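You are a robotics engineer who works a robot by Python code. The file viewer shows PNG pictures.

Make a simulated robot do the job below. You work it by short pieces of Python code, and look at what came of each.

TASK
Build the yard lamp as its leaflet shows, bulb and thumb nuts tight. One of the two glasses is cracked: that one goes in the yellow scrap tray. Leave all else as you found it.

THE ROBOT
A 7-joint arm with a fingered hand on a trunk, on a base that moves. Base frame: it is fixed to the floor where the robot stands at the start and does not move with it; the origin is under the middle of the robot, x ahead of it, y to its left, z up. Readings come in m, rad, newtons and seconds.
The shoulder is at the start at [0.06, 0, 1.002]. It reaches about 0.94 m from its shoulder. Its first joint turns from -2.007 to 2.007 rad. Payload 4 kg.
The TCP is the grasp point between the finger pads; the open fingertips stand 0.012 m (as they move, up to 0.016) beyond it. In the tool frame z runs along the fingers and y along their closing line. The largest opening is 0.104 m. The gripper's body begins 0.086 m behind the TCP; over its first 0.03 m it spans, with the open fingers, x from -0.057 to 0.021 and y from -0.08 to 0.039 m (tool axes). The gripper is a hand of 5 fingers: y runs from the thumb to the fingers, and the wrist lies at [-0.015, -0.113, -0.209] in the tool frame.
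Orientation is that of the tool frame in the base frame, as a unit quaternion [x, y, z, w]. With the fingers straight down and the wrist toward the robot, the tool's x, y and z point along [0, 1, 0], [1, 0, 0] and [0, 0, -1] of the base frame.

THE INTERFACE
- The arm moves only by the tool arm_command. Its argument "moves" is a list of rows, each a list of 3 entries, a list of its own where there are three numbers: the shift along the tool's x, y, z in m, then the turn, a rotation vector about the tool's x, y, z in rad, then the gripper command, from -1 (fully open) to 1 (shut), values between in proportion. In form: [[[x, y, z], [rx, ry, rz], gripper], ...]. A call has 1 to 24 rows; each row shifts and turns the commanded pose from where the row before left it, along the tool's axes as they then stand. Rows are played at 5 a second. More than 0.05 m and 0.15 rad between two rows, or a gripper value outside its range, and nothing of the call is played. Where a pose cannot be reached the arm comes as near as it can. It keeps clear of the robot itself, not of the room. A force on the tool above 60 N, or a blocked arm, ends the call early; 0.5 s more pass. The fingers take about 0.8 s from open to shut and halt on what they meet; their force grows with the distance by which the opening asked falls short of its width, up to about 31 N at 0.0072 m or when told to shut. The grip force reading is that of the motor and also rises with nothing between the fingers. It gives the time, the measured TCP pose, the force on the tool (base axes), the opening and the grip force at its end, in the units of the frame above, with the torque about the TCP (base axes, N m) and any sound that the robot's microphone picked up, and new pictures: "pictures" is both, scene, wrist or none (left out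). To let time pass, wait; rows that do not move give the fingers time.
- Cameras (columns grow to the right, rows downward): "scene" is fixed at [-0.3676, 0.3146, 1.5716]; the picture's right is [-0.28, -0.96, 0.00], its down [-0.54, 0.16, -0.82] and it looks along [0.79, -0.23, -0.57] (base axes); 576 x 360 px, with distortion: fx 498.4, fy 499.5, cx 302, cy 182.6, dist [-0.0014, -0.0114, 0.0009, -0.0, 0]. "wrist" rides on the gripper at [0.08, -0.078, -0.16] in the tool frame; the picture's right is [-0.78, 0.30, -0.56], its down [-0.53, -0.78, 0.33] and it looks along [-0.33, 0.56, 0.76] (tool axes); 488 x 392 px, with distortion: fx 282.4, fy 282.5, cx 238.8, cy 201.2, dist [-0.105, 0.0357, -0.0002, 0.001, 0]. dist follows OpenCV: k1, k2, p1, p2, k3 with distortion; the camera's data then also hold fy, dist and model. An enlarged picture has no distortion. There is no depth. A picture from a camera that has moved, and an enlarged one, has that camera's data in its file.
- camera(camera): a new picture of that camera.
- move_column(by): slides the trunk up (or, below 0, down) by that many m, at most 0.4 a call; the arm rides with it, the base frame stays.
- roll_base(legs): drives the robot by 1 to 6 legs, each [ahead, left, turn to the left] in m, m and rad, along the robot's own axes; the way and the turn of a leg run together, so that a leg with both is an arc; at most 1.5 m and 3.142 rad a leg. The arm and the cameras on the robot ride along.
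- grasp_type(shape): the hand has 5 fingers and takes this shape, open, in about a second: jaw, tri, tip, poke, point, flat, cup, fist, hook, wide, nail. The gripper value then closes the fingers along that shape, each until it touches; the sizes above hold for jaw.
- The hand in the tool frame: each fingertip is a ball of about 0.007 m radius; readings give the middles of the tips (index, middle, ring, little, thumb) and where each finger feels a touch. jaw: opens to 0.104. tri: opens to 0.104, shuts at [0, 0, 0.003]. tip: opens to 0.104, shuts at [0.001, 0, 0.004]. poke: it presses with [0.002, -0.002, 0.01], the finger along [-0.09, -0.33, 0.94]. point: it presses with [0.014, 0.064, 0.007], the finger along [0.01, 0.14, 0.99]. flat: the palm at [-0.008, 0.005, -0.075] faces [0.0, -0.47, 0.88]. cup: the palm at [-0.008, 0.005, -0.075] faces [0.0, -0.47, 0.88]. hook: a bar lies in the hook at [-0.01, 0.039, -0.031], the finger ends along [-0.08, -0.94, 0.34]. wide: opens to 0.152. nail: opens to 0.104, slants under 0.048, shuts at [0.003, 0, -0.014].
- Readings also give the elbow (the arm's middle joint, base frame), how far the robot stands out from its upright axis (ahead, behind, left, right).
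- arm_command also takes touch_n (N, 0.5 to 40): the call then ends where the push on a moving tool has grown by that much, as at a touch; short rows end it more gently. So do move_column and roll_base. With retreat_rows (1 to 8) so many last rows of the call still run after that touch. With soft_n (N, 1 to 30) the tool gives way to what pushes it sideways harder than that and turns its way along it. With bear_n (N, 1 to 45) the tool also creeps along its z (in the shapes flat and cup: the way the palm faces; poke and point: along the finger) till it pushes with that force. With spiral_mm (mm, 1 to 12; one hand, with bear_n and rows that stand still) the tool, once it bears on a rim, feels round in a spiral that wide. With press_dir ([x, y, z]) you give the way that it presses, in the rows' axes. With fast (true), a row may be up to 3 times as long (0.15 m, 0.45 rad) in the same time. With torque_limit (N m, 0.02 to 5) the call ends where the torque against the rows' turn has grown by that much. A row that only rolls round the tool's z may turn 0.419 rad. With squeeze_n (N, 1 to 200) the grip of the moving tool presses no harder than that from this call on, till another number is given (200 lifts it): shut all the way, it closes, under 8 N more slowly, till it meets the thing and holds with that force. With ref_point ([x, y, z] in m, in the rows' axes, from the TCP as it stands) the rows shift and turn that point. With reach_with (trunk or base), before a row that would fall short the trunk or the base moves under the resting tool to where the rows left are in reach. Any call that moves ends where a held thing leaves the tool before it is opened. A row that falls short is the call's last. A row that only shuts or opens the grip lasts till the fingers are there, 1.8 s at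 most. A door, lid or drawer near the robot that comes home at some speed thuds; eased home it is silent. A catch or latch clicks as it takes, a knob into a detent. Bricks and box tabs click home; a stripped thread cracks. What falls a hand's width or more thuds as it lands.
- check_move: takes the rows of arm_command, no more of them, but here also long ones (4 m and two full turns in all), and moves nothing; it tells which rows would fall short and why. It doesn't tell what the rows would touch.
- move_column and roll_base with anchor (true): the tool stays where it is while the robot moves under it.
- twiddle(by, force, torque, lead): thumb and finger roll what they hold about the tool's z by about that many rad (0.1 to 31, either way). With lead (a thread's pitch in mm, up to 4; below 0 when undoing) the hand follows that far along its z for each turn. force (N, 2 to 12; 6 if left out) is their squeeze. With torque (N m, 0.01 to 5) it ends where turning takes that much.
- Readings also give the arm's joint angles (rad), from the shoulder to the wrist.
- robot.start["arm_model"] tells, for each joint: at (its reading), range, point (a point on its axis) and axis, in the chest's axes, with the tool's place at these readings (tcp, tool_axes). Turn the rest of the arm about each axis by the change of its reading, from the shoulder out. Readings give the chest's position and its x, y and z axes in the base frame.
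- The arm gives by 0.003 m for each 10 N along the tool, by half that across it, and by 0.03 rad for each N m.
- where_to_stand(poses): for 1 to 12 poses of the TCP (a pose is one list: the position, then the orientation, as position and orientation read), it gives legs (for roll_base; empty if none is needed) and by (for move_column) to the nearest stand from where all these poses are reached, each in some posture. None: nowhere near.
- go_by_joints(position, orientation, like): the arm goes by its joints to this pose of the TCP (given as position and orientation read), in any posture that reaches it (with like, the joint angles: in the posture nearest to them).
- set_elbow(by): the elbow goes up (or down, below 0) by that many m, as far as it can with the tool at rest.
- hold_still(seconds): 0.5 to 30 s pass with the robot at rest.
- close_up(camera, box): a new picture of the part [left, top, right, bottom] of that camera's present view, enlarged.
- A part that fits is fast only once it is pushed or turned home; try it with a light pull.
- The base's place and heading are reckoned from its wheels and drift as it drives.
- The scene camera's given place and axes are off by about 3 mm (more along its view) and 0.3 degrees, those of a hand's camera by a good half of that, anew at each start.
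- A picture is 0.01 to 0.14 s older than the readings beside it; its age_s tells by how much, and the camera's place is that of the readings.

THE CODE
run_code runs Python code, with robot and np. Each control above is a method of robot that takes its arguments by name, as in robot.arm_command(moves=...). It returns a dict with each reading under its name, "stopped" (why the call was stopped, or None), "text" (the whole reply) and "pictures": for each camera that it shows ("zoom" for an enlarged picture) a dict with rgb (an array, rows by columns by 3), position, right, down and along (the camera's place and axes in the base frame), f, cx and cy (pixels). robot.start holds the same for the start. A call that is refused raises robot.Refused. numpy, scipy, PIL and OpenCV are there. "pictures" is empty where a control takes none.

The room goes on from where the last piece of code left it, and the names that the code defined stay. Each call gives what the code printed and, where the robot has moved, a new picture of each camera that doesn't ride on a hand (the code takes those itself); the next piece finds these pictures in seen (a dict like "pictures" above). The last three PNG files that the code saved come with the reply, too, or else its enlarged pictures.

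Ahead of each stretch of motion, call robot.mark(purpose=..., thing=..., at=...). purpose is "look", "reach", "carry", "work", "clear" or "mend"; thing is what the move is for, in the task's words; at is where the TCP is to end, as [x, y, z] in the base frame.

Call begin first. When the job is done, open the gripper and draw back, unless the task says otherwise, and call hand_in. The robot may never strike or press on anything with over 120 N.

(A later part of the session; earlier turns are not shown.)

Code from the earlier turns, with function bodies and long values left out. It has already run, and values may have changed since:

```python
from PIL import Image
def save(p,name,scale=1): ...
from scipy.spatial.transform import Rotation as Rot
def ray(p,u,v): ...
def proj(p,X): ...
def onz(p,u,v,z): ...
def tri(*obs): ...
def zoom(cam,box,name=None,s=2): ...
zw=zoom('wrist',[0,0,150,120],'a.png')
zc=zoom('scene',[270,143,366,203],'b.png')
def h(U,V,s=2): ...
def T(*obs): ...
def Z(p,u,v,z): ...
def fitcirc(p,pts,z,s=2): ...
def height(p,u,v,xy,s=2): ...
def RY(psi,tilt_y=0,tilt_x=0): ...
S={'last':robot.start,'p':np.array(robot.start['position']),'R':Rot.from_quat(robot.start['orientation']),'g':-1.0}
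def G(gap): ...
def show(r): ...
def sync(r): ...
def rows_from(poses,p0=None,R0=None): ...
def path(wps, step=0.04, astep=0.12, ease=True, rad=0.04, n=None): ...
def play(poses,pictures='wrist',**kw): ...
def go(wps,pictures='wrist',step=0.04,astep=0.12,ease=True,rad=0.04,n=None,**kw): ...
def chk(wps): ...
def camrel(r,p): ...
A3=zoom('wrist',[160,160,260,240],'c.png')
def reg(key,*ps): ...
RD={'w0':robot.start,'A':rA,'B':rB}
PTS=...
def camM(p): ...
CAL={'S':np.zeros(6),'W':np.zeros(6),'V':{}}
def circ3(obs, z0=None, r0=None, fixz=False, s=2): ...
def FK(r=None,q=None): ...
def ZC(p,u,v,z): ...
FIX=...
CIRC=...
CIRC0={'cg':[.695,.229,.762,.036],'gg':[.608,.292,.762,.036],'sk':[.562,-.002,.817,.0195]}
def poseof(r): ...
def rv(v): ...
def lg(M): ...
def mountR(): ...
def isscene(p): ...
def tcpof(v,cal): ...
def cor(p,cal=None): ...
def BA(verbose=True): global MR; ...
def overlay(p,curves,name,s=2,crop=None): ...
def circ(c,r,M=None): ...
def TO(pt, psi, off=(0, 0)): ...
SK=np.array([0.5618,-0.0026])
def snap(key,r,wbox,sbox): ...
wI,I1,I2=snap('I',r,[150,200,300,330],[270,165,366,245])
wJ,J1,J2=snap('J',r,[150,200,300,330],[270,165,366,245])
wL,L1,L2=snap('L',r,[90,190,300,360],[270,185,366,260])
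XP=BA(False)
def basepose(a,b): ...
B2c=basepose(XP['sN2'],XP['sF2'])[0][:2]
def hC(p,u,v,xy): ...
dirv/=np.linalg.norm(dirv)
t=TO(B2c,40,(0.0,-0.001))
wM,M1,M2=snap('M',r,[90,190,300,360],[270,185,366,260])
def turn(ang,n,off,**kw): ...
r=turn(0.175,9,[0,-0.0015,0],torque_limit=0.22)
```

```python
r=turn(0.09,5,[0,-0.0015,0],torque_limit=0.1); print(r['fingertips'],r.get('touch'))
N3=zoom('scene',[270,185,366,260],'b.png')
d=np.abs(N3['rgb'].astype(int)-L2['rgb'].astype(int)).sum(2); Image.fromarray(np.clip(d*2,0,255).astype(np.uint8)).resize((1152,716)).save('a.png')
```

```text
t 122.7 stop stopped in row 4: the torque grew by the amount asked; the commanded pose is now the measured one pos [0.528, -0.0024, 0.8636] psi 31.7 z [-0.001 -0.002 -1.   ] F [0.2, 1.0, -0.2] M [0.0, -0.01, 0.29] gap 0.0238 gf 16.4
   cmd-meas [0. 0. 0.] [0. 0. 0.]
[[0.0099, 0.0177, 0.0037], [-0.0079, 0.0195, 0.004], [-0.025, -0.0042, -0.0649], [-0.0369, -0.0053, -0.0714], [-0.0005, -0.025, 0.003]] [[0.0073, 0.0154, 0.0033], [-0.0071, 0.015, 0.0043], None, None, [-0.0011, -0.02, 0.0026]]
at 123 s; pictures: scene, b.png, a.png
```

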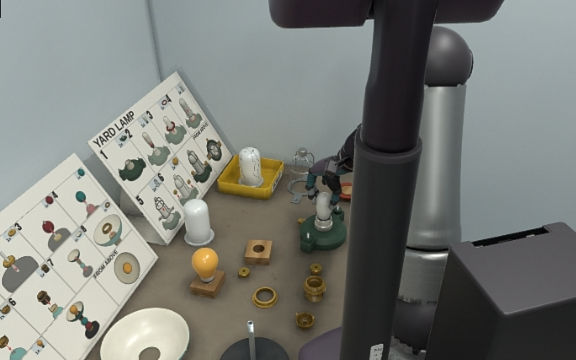

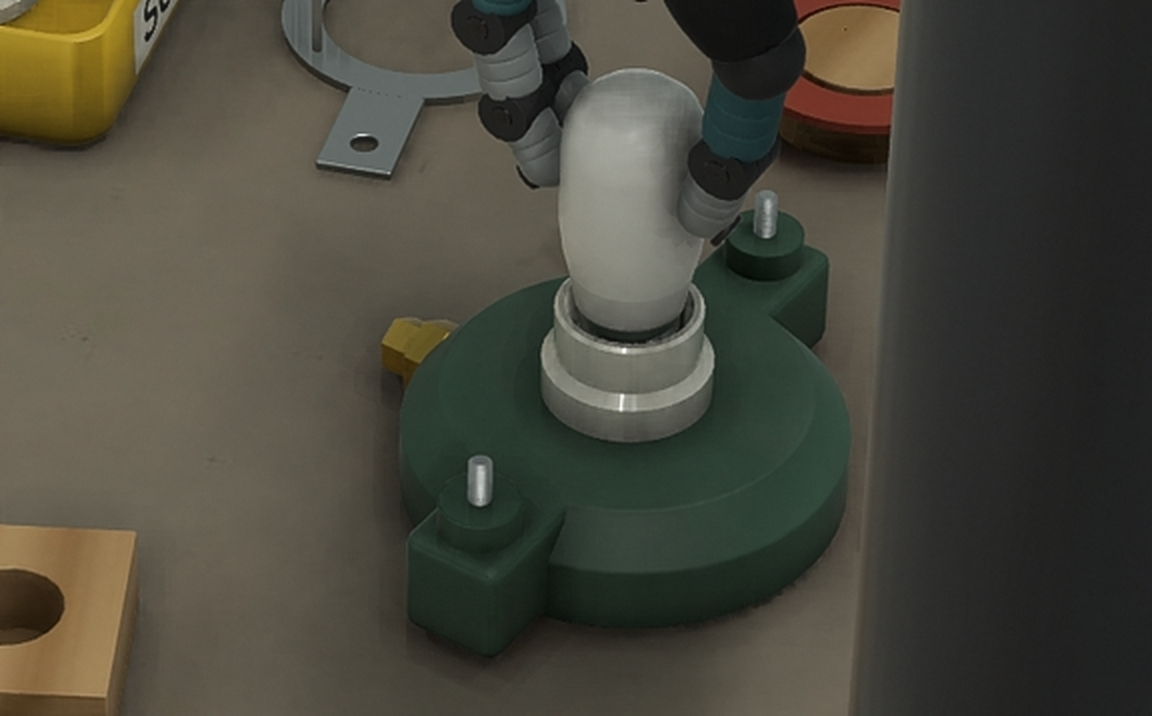

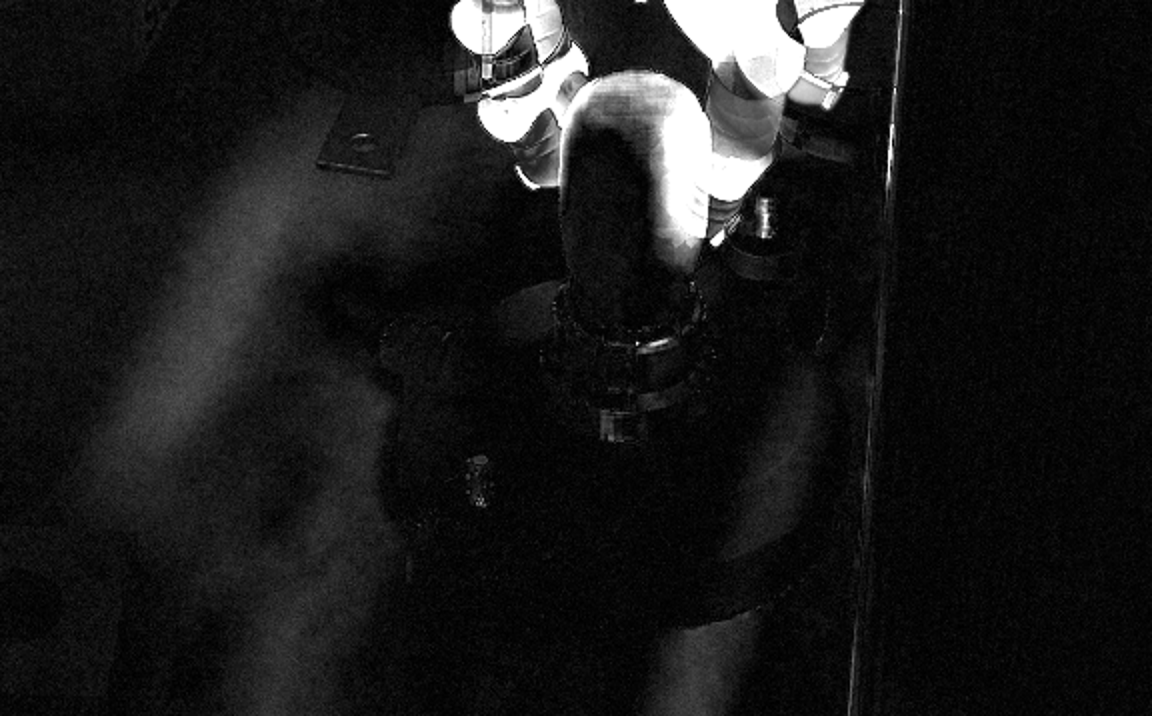

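```python
PTS['peg']=PTS['peg']
gk=circ3([(zc,[(773,560),(800,612),(900,652),(980,654),(930,470),(830,492)]),(zw,[(362,440),(400,360),(490,332),(650,380),(766,530),(720,618),(630,640),(480,590),(400,520)]),(A3,[(390,211),(500,247),(600,345),(662,480),(640,625),(560,700),(450,720),(330,683),(225,570),(182,420),(215,300),(300,228)])],0.78); print(gk)
GK=gk[0][:2]
robot.mark(purpose='clear',thing='bulb',at=[0.528,-0.003,0.91])
r=play([(S['p'],S['R'],G(0.07))],pictures=None)
robot.mark(purpose='reach',thing='gasket',at=[float(GK[0]),float(GK[1]),0.782])
p=S['p'].copy()
r=go([([p[0],p[1],0.918],RY(30),G(0.09)),([0.62,-0.082,0.915],RY(26),G(0.096)),([*GK,0.86],RY(25),G(0.096)),([*GK,0.812],RY(25),G(0.096))],step=0.035,rad=0.03)
print(r['fingertips'])
wO,O1,O2=snap('O',r,[130,170,310,350],[305,160,375,215]); save(O1,'a.png',2); save(O2,'b.png',2)
```

```text
(array([ 0.667 , -0.1218,  0.7791,  0.037 ]), 0.00058)
t 124.2 stop None pos [0.5278, -0.0027, 0.8638] psi 31.2 z [-0.002 -0.003 -1.   ] F [0.8, -0.3, -0.2] M [-0.03, 0.02, -0.03] gap 0.0688 gf 0.0
   cmd-meas [ 0.0002  0.0003 -0.0002] [ 0.002 -0.001  0.009]
t 126.9 stop None pos [0.6658, -0.1232, 0.8124] psi 24.5 z [ 0.  0. -1.] F [-0.3, -0.7, 1.1] M [-0.01, 0.0, 0.0] gap 0.0955 gf 0.1
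   cmd-meas [ 0.0012  0.0014 -0.0004] [0.    0.    0.009]
[[0.0081, 0.0543, 0.0042], [-0.0074, 0.0556, 0.0039], [-0.0248, -0.0071, -0.0552], [-0.0361, -0.0082, -0.0626], [0.0002, -0.0559, 0.0033]]
at 127 s; pictures: scene, a.png, b.png
```

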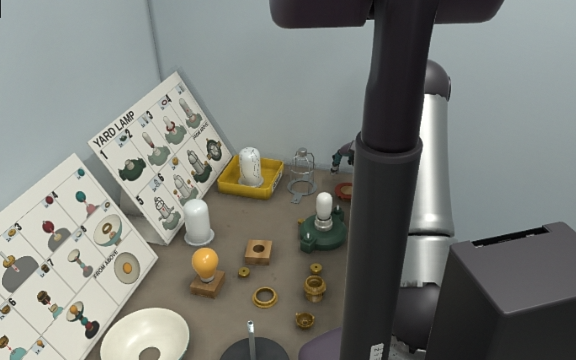

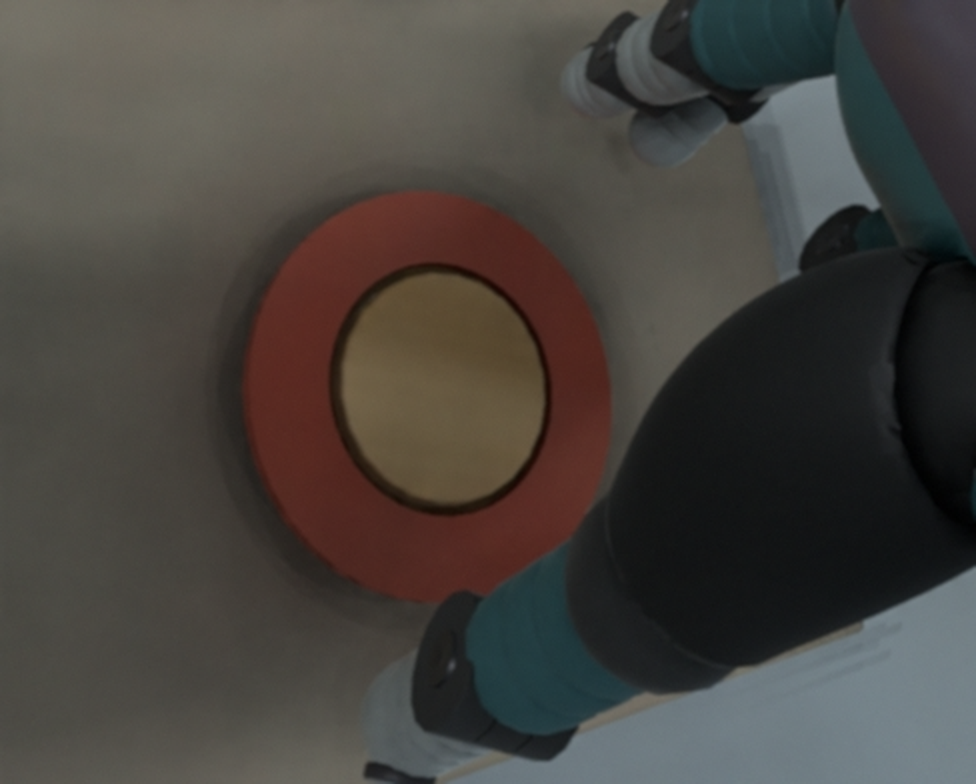

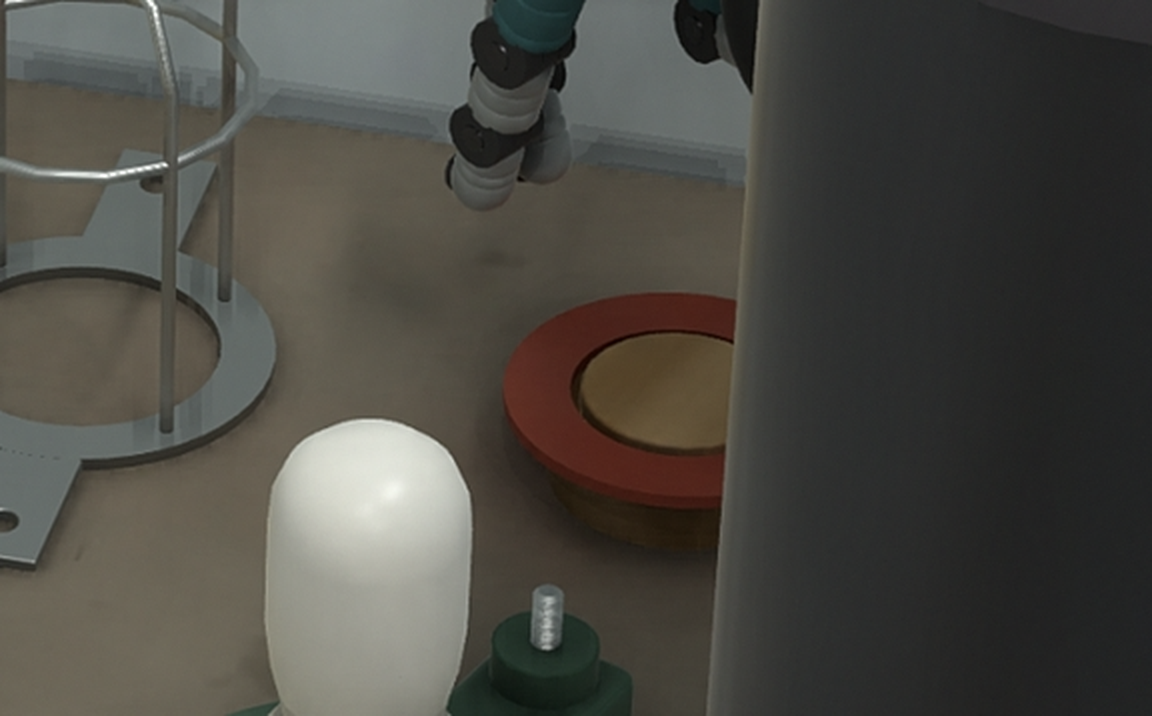

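```python
CIRC['gi']=[(zw,[(447,450),(470,405),(530,391),(630,420),(696,515),(670,562),(615,577),(520,548)]),
(A3,[(400,304),(480,326),(550,398),(579,490),(545,582),(455,618),(370,590),(305,515),(283,430),(320,340)]),
(O1,[(435,263),(500,288),(540,340),(551,400),(522,478),(445,515),(375,486),(338,430),(331,380),(362,295)]),
(O2,[(571,388),(600,347),(670,330),(720,334),(600,430),(690,455)])]
CIRC0['gi']=[.667,-.121,.779,.023]
RD['O']=r
FIX+=[(O2,484,180,'O',r['fingertips'][0],.0012),(O1,662,135,'O',r['fingertips'][1],.0012)]
XP=BA(False); print(XP['gi'],XP['peg'],XP['spot'],CAL['V']['O'],CAL['W'],CAL['S'],tcpof('O',CAL)[0])
g=XP['gi']; dv=np.array([-0.92,0.39]); print(hC(O2,660,495,g[:2]+0.037*dv),hC(O2,660,508,g[:2]+0.037*dv))
cv=[circ(g[:3],g[3]),circ(g[:3],.037)]; overlay(O1,cv,'a.png'); overlay(O2,cv,'b.png')
```

```text
[ 0.6669 -0.1214  0.7794  0.0227] [ 0.6665 -0.1209  0.78  ] [ 0.7536 -0.112   0.7584] [ 0.0017  0.0001 -0.0002  0.0008  0.0007  0.0001] [ 0.0004  0.0005 -0.0005  0.0004 -0.0023  0.0007] [ 0.0005 -0.0012  0.0049 -0.0013  0.0036 -0.0003] [ 0.6675 -0.1231  0.8122]
(np.float64(0.7791), 0.0027) (np.float64(0.7758), 0.0025)
at 127 s; pictures: a.png, b.png
```

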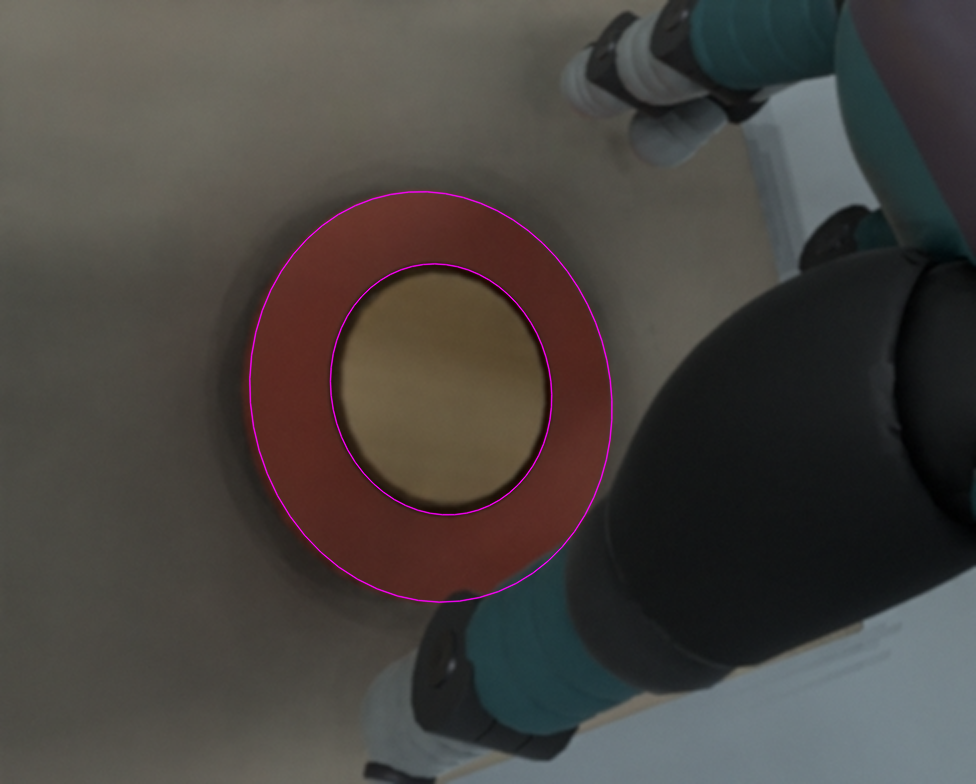

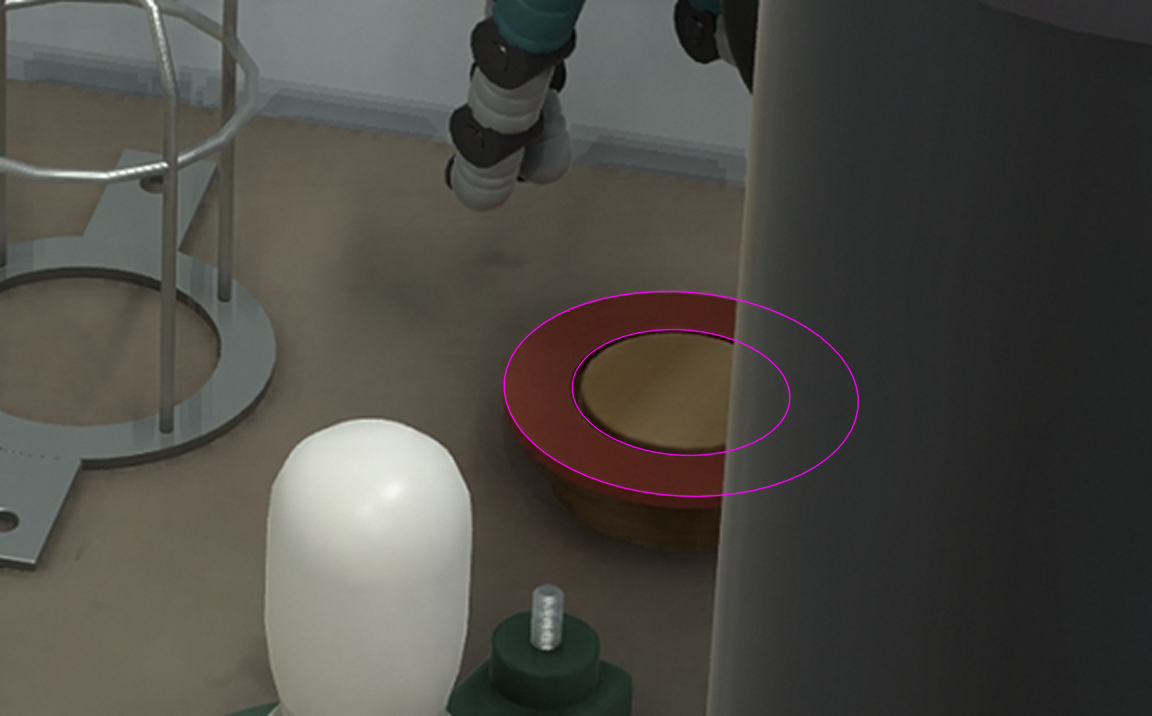

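```python
S['p']=tcpof('O',CAL)[0]; S['R']=Rot.from_matrix(tcpof('O',CAL)[1])
t=TO(XP['gi'],25,(0.0,-0.001))
r=go([([*t,0.7815],RY(25),G(0.088))],step=0.012,pictures=None); print(r['fingertips'])
r=play([(S['p'],S['R'],1.0)],squeeze_n=5); print(r['fingertips'],r.get('touch'))
wP,P1,P2=snap('P',r,[130,170,310,350],[305,160,375,215]); save(P1,'a.png',2); save(P2,'b.png',2)
```

```text
t 128.4 stop None pos [0.6666, -0.1214, 0.7811] psi 25.0 z [-0.004  0.    -1.   ] F [0.5, -0.7, -0.6] M [-0.01, 0.0, 0.03] gap 0.0855 gf 0.0
   cmd-meas [0.0013 0.0004 0.0004] [-0.    -0.004 -0.   ]
[[0.0076, 0.0506, 0.0032], [-0.008, 0.0509, 0.005], [-0.0248, -0.0071, -0.0552], [-0.037, -0.0077, -0.0612], [-0.0003, -0.0522, 0.003]]
t 129.6 stop None pos [0.6665, -0.1213, 0.7813] psi 25.0 z [-0.004  0.    -1.   ] F [-0.9, -0.3, 0.1] M [0.02, 0.02, -0.04] gap 0.0713 gf 5.2
   cmd-meas [0.0014 0.0003 0.0002] [-0.    -0.004 -0.   ]
[[0.0089, 0.0419, 0.0038], [-0.0074, 0.0419, 0.0043], [-0.0248, -0.0064, -0.0584], [-0.036, -0.0077, -0.0643], [-0.0007, -0.0408, 0.0027]] [[0.0081, 0.0371, 0.0021], [-0.0081, 0.0371, 0.0014], None, None, [0.0009, -0.0348, 0.0022]]
at 130 s; pictures: scene, a.png, b.png
```

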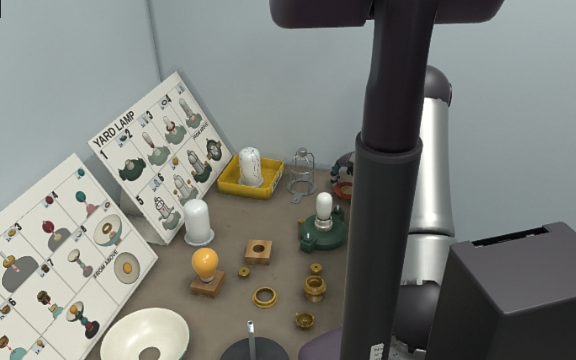

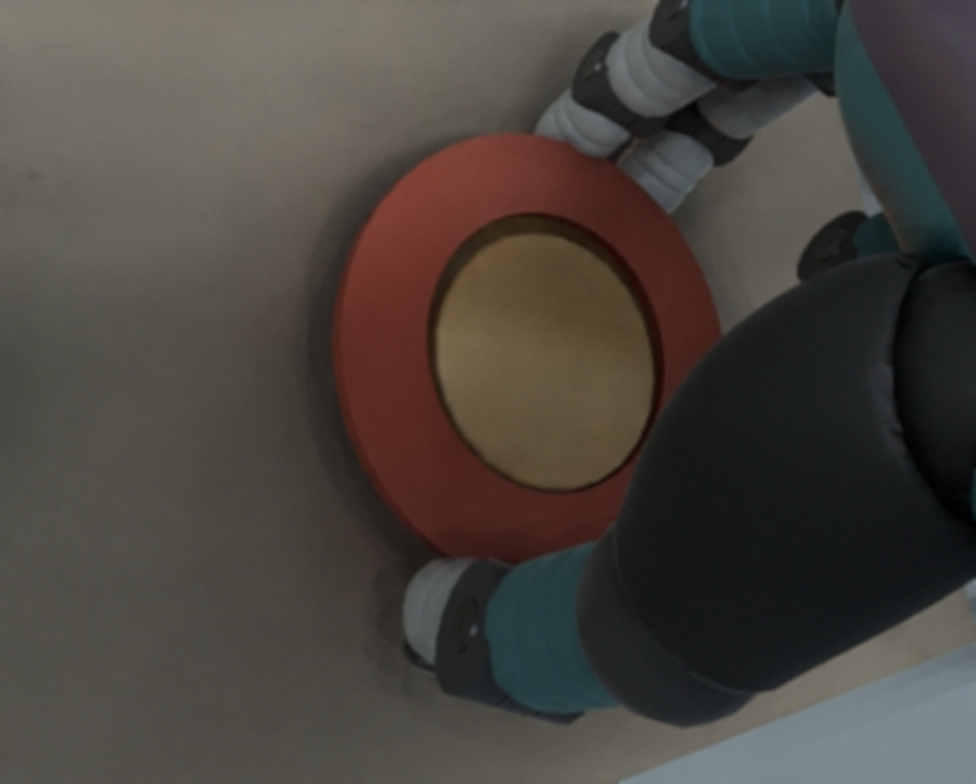

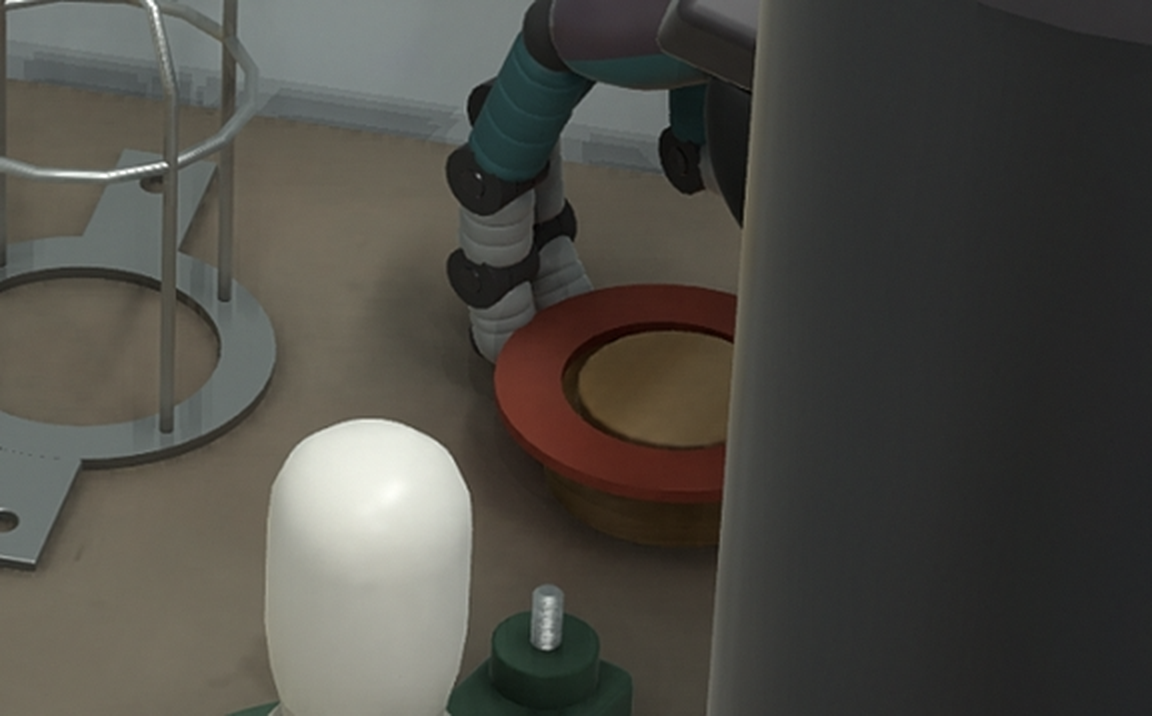

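```python
t=TO(B2c,25,(0.0003,0.0015)); p=S['p'].copy()
robot.mark(purpose='carry',thing='gasket',at=[float(t[0]),float(t[1]),0.83])
pre=[(p+[0,0,dz],RY(25),1) for dz in (0.002,0.005,0.010)]
sp=S['p']; S['p']=pre[-1][0]; S['g']=1
rest=path([([p[0],p[1],0.915],RY(25),1),([*t,0.915],RY(25),1),([*t,0.893],RY(25),1)],step=0.03,rad=0.035); S['p']=sp
r=play(pre+rest); print(r['fingertips'],r.get('touch'))
wQ,Q1,Q2=snap('Q',r,[130,170,310,350],[280,165,376,250]); save(Q1,'a.png',2); save(Q2,'b.png',2)
```

```text
t 133.4 stop None pos [0.5262, -0.0054, 0.8921] psi 25.1 z [-0.001  0.003 -1.   ] F [0.6, 0.0, 0.1] M [-0.01, 0.01, 0.01] gap 0.0713 gf 5.2
   cmd-meas [0.0011 0.0003 0.0009] [-0.003 -0.001 -0.001]
[[0.0089, 0.0419, 0.0038], [-0.0074, 0.0419, 0.0043], [-0.0241, -0.0047, -0.0641], [-0.0371, -0.0064, -0.0688], [-0.0007, -0.0408, 0.0027]] [[0.0081, 0.0382, 0.0014], [-0.0091, 0.038, 0.0024], None, None, [0.0016, -0.035, 0.0032]]
at 133 s; pictures: scene, a.png, b.png
```

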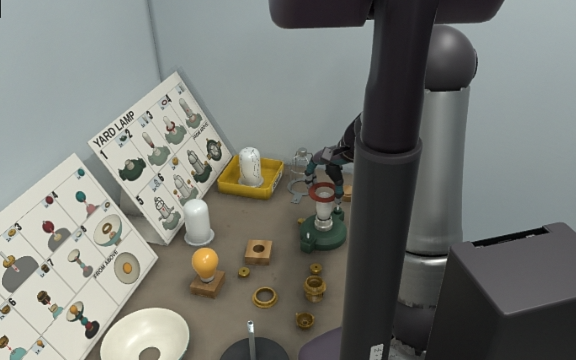

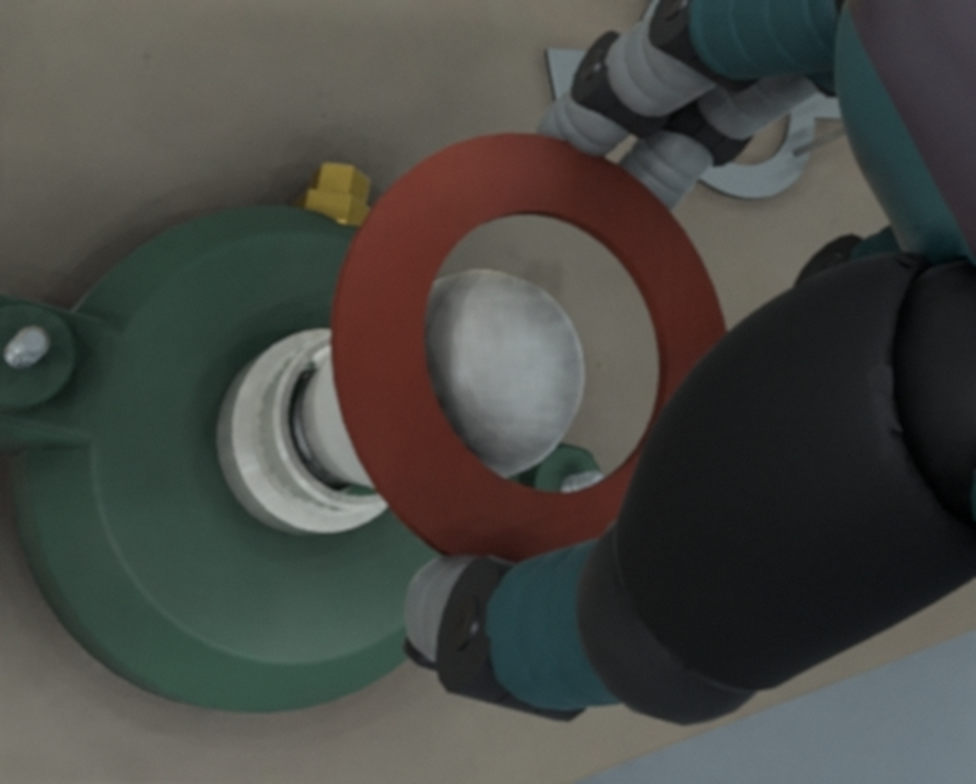

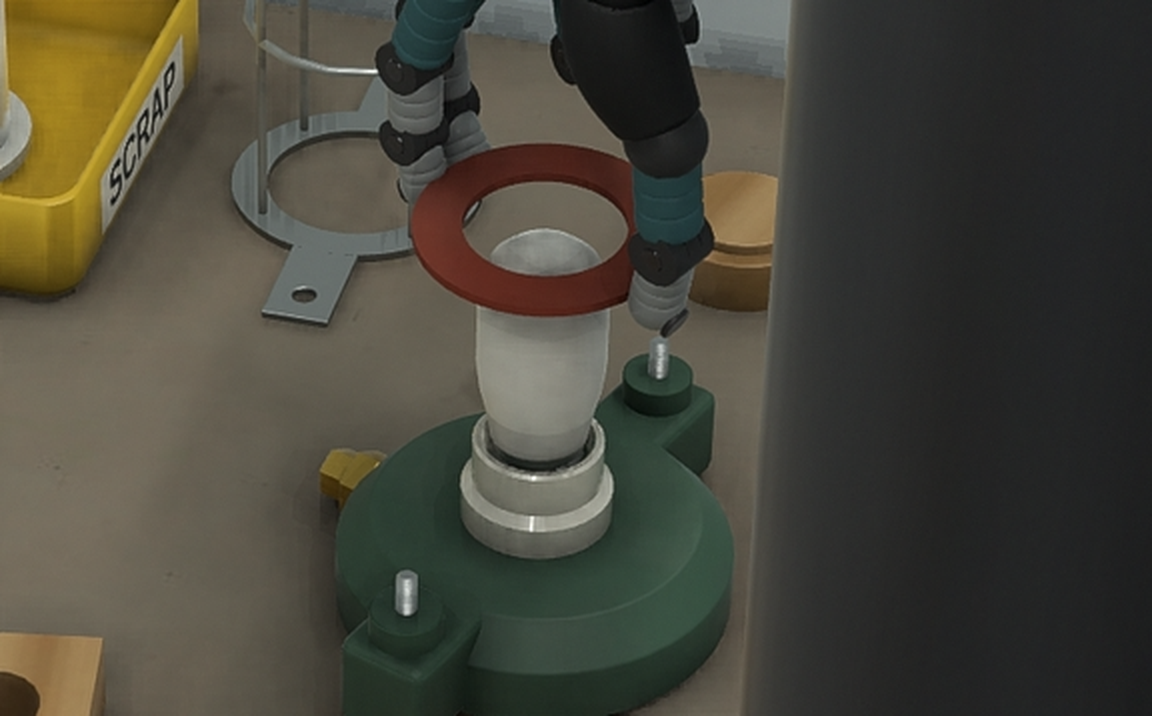

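```python
PTS['sN2']+=[(Q1,34,340),(Q2,407,577)]; PTS['tabL']+=[(Q1,546,48),(Q2,263,312)]
CIRC['gq']=[(Q1,[(525,210),(590,236),(640,292),(659,365),(640,450),(560,492),(490,465),(442,405),(426,335),(455,243)]),(Q2,[(462,222),(490,184),(548,173),(605,186),(612,258),(548,276),(485,257)])]
CIRC0['gq']=[.528,-.004,.891,.023]
XP=BA(False); print(XP['gq'],XP['sN2'],XP['sF2'],CAL['V']['Q'],tcpof('Q',CAL)[0])
B2c=basepose(XP['sN2'],XP['sF2'])[0][:2]; print(B2c)
g=XP['gq']; cv=[circ(g[:3],g[3]),circ([*B2c,.8165],.019),circ([*B2c,.80],.022),circ([*B2c,.789],.022),circ([*B2c,.872],.0187)]; overlay(Q1,cv,'a.png'); overlay(Q2,cv,'b.png')
```

```text
[ 0.5288 -0.0044  0.8926  0.0233] [0.4873 0.0477 0.8113] [ 0.5712 -0.0562  0.8091] [ 0.0003  0.0001  0.0019 -0.0011  0.0002 -0.0004] [ 0.5265 -0.0053  0.894 ]
[ 0.5293 -0.0043]
at 133 s; pictures: a.png, b.png
```

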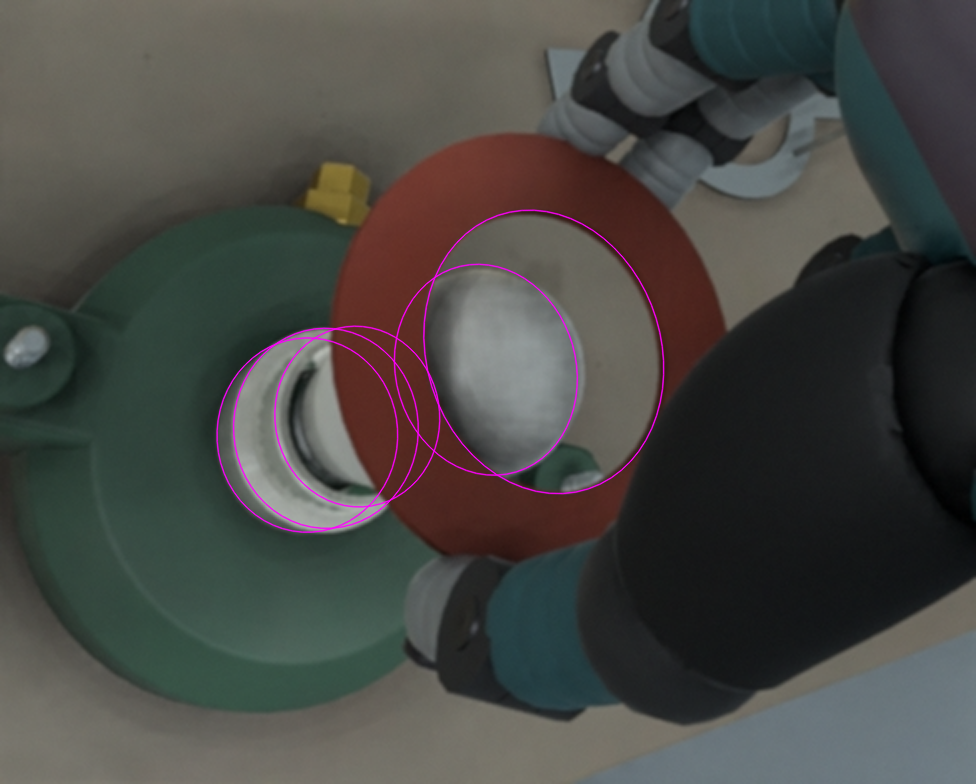

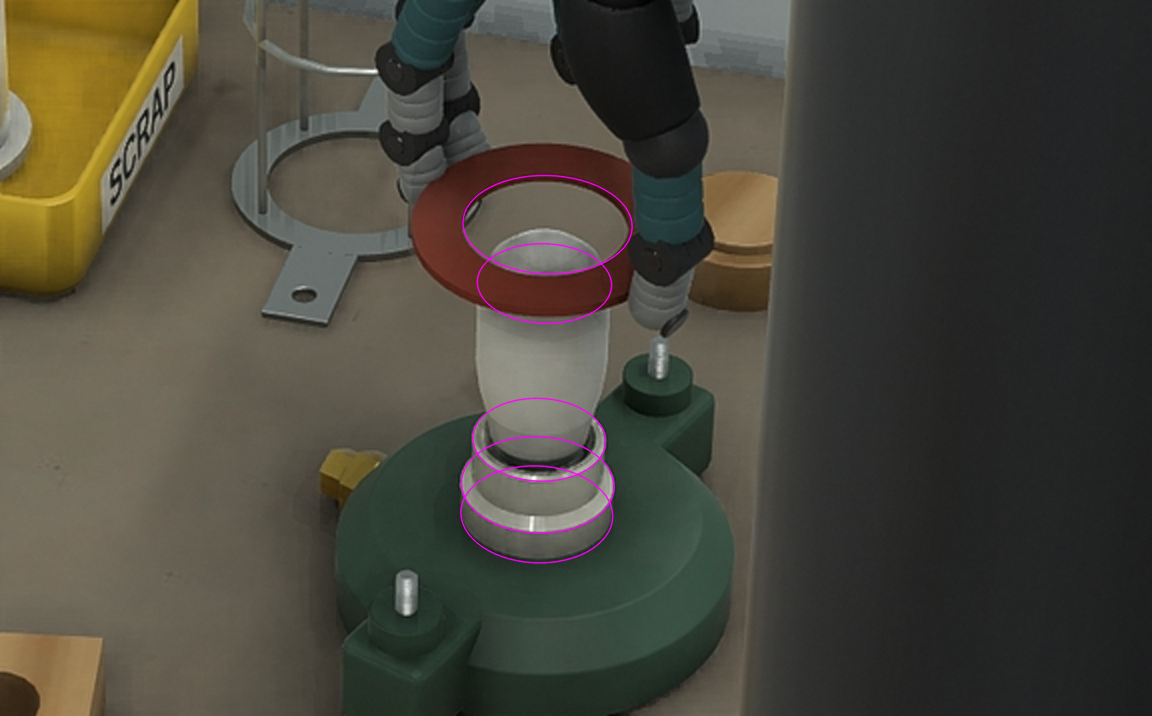

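```python
p=S['p']+[0.0005,0,0]
r=go([([p[0],p[1],0.846],RY(25),1)],step=0.014,pictures=None)
r=go([([p[0],p[1],0.822],RY(25),1)],step=0.004,ease=False,touch_n=1.8); print(r['fingertips'],r.get('touch'))
wR,R1,R2=snap('R',r,[130,170,310,350],[280,165,376,250]); save(R1,'a.png',2); save(R2,'b.png',2)
```

```text
t 134.9 stop None pos [0.5263, -0.008, 0.8463] psi 25.1 z [-0.003  0.002 -1.   ] F [0.2, -0.6, -0.3] M [0.02, 0.03, 0.0] gap 0.0713 gf 4.5
   cmd-meas [ 0.0015  0.0029 -0.0003] [-0.002 -0.003 -0.001]
t 136.8 stop None pos [0.5281, -0.0046, 0.8208] psi 25.1 z [-0.003  0.002 -1.   ] F [0.1, 0.4, -0.2] M [0.0, 0.0, -0.03] gap 0.0713 gf 4.8
   cmd-meas [-0.0003 -0.0005  0.0012] [-0.002 -0.003 -0.001]
[[0.0089, 0.0419, 0.0038], [-0.0074, 0.0419, 0.0043], [-0.0241, -0.0047, -0.0641], [-0.0371, -0.0064, -0.0688], [-0.0007, -0.0408, 0.0027]] [[0.008, 0.0381, 0.0022], [-0.0079, 0.037, 0.0007], None, None, [0.0011, -0.0349, 0.0033]]
at 137 s; pictures: scene, a.png, b.png
```

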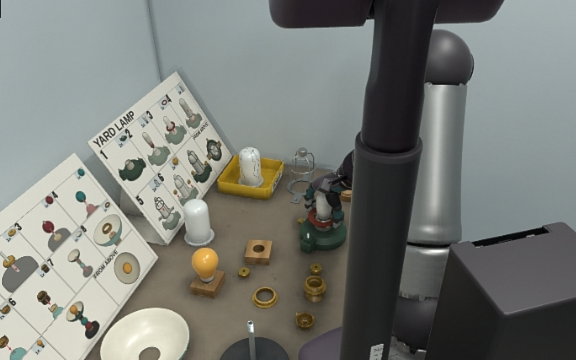

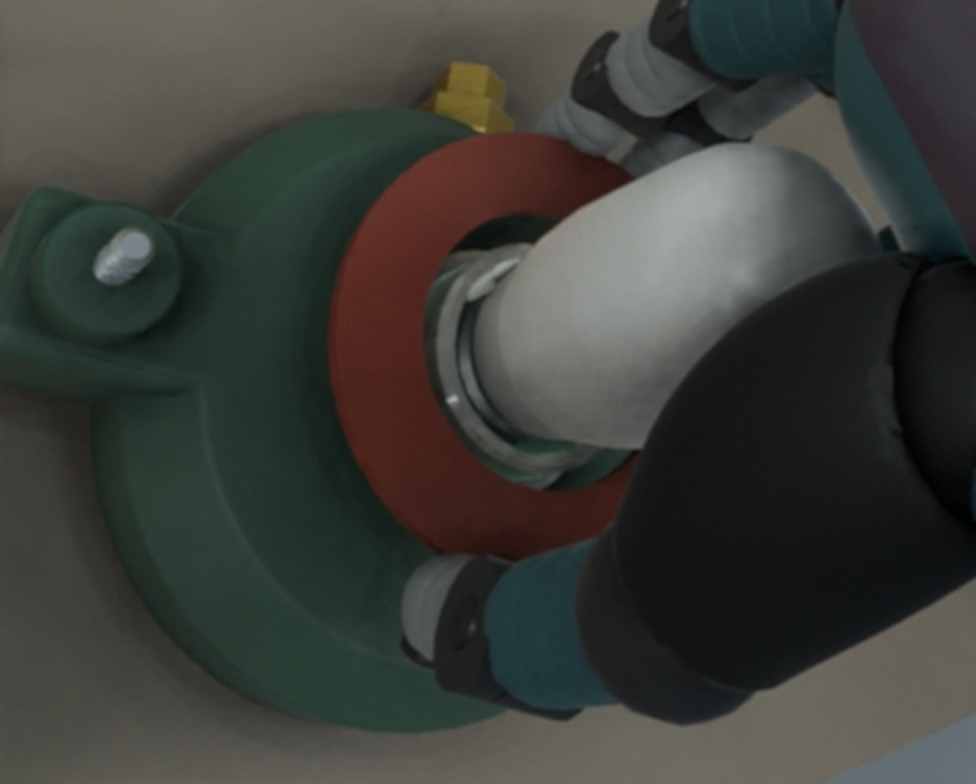

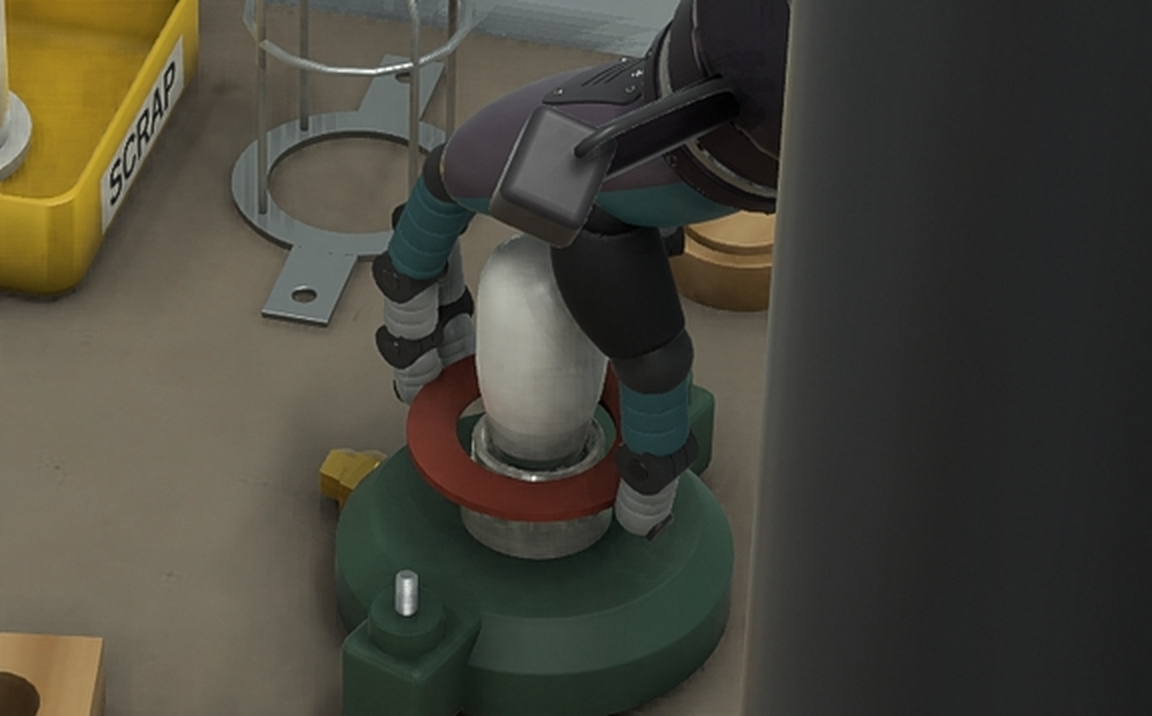

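```python
p=S['p']+RY(25).apply([0,-0.0012,0])
r=go([([p[0],p[1],0.806],RY(25),1)],step=0.003,ease=False,touch_n=1.8); print(r['fingertips'],r.get('touch'))
wR,R1,R2=snap('R2',r,[130,170,310,350],[280,165,376,250]); save(R1,'a.png',2); save(R2,'b.png',2)
```

```text
t 138.9 stop stopped in row 6: the force on the tool changed by as much as was asked; the commanded pose now lies on the row's line, as far along as the tool got pos [0.5263, -0.0058, 0.8089] psi 25.1 z [-0.003  0.002 -1.   ] F [0.6, 0.3, 1.2] M [-0.02, 0.01, 0.03] gap 0.0713 gf 4.9
   cmd-meas [0. 0. 0.] [0. 0. 0.]
[[0.0089, 0.0419, 0.0038], [-0.0074, 0.0419, 0.0043], [-0.0241, -0.0047, -0.0641], [-0.0371, -0.0064, -0.0688], [-0.0007, -0.0408, 0.0027]] [[0.0085, 0.0379, 0.002], [-0.0089, 0.0368, 0.0012], None, None, [0.0011, -0.0354, 0.0033]]
at 139 s; pictures: scene, a.png, b.png
```

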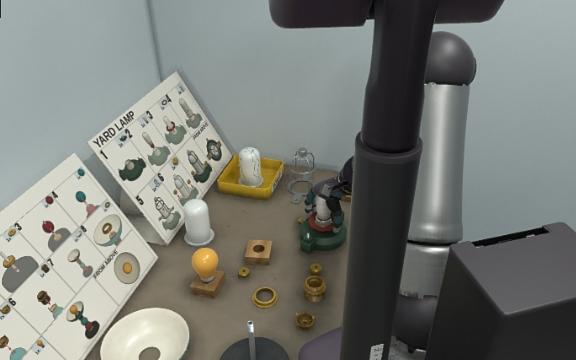

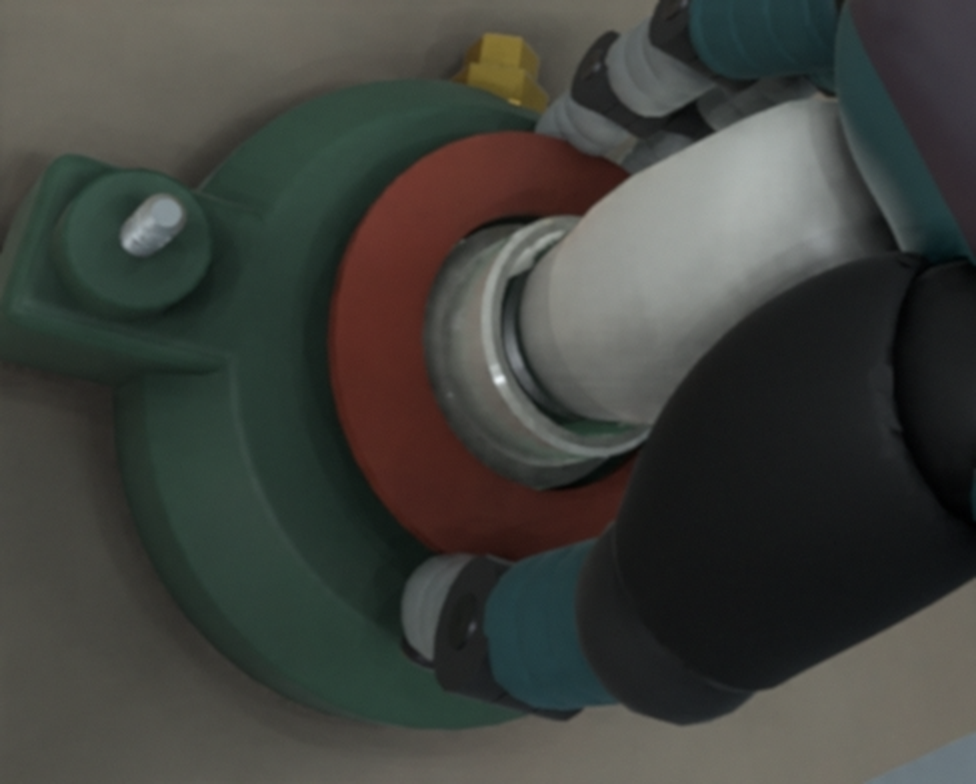

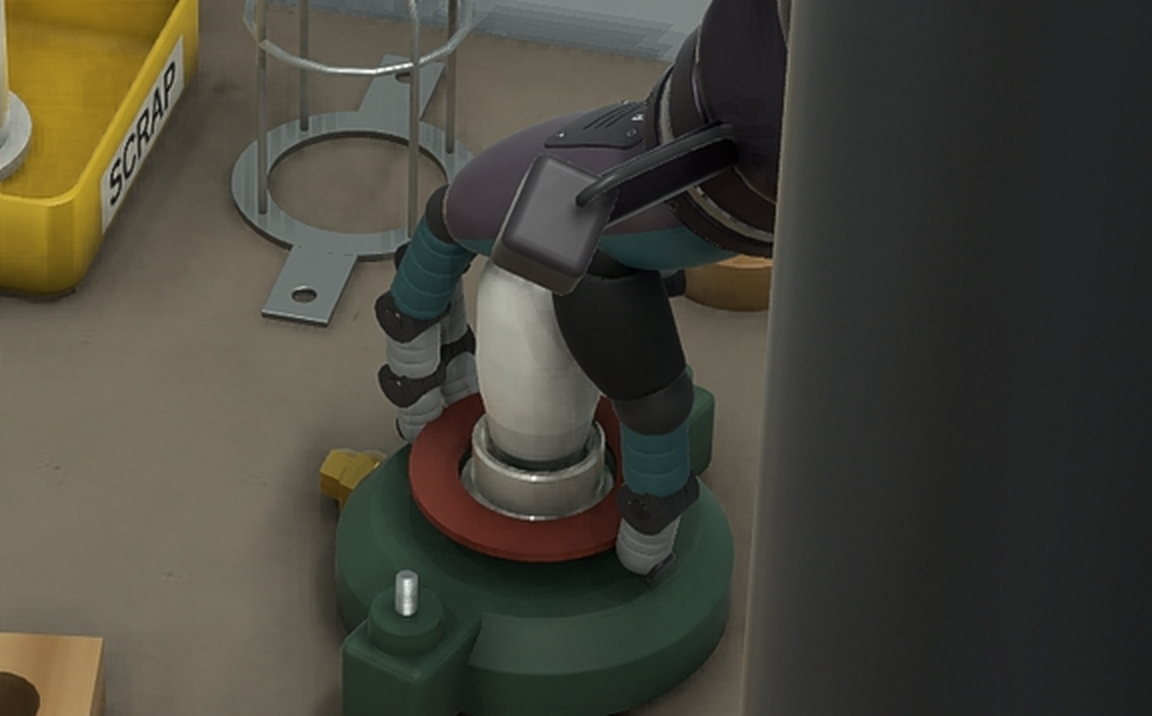

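```python
robot.mark(purpose='clear',thing='gasket',at=[0.527,-0.005,0.91])
r=play([(S['p']+[0,0,0.0005],S['R'],G(0.092)),(S['p']+[0,0,0.001],S['R'],G(0.092))])
wS,S1,S2=snap('S1',r,[130,170,310,350],[280,165,376,250]); save(S1,'a.png',2); save(S2,'b.png',2)
```

```text
t 140.5 stop None pos [0.5259, -0.006, 0.8094] psi 25.1 z [-0.003  0.002 -1.   ] F [0.3, -0.5, 0.8] M [-0.03, 0.06, -0.02] gap 0.0963 gf 0.0
   cmd-meas [0.0004 0.0002 0.0005] [0. 0. 0.]
at 141 s; pictures: scene, a.png, b.png
```

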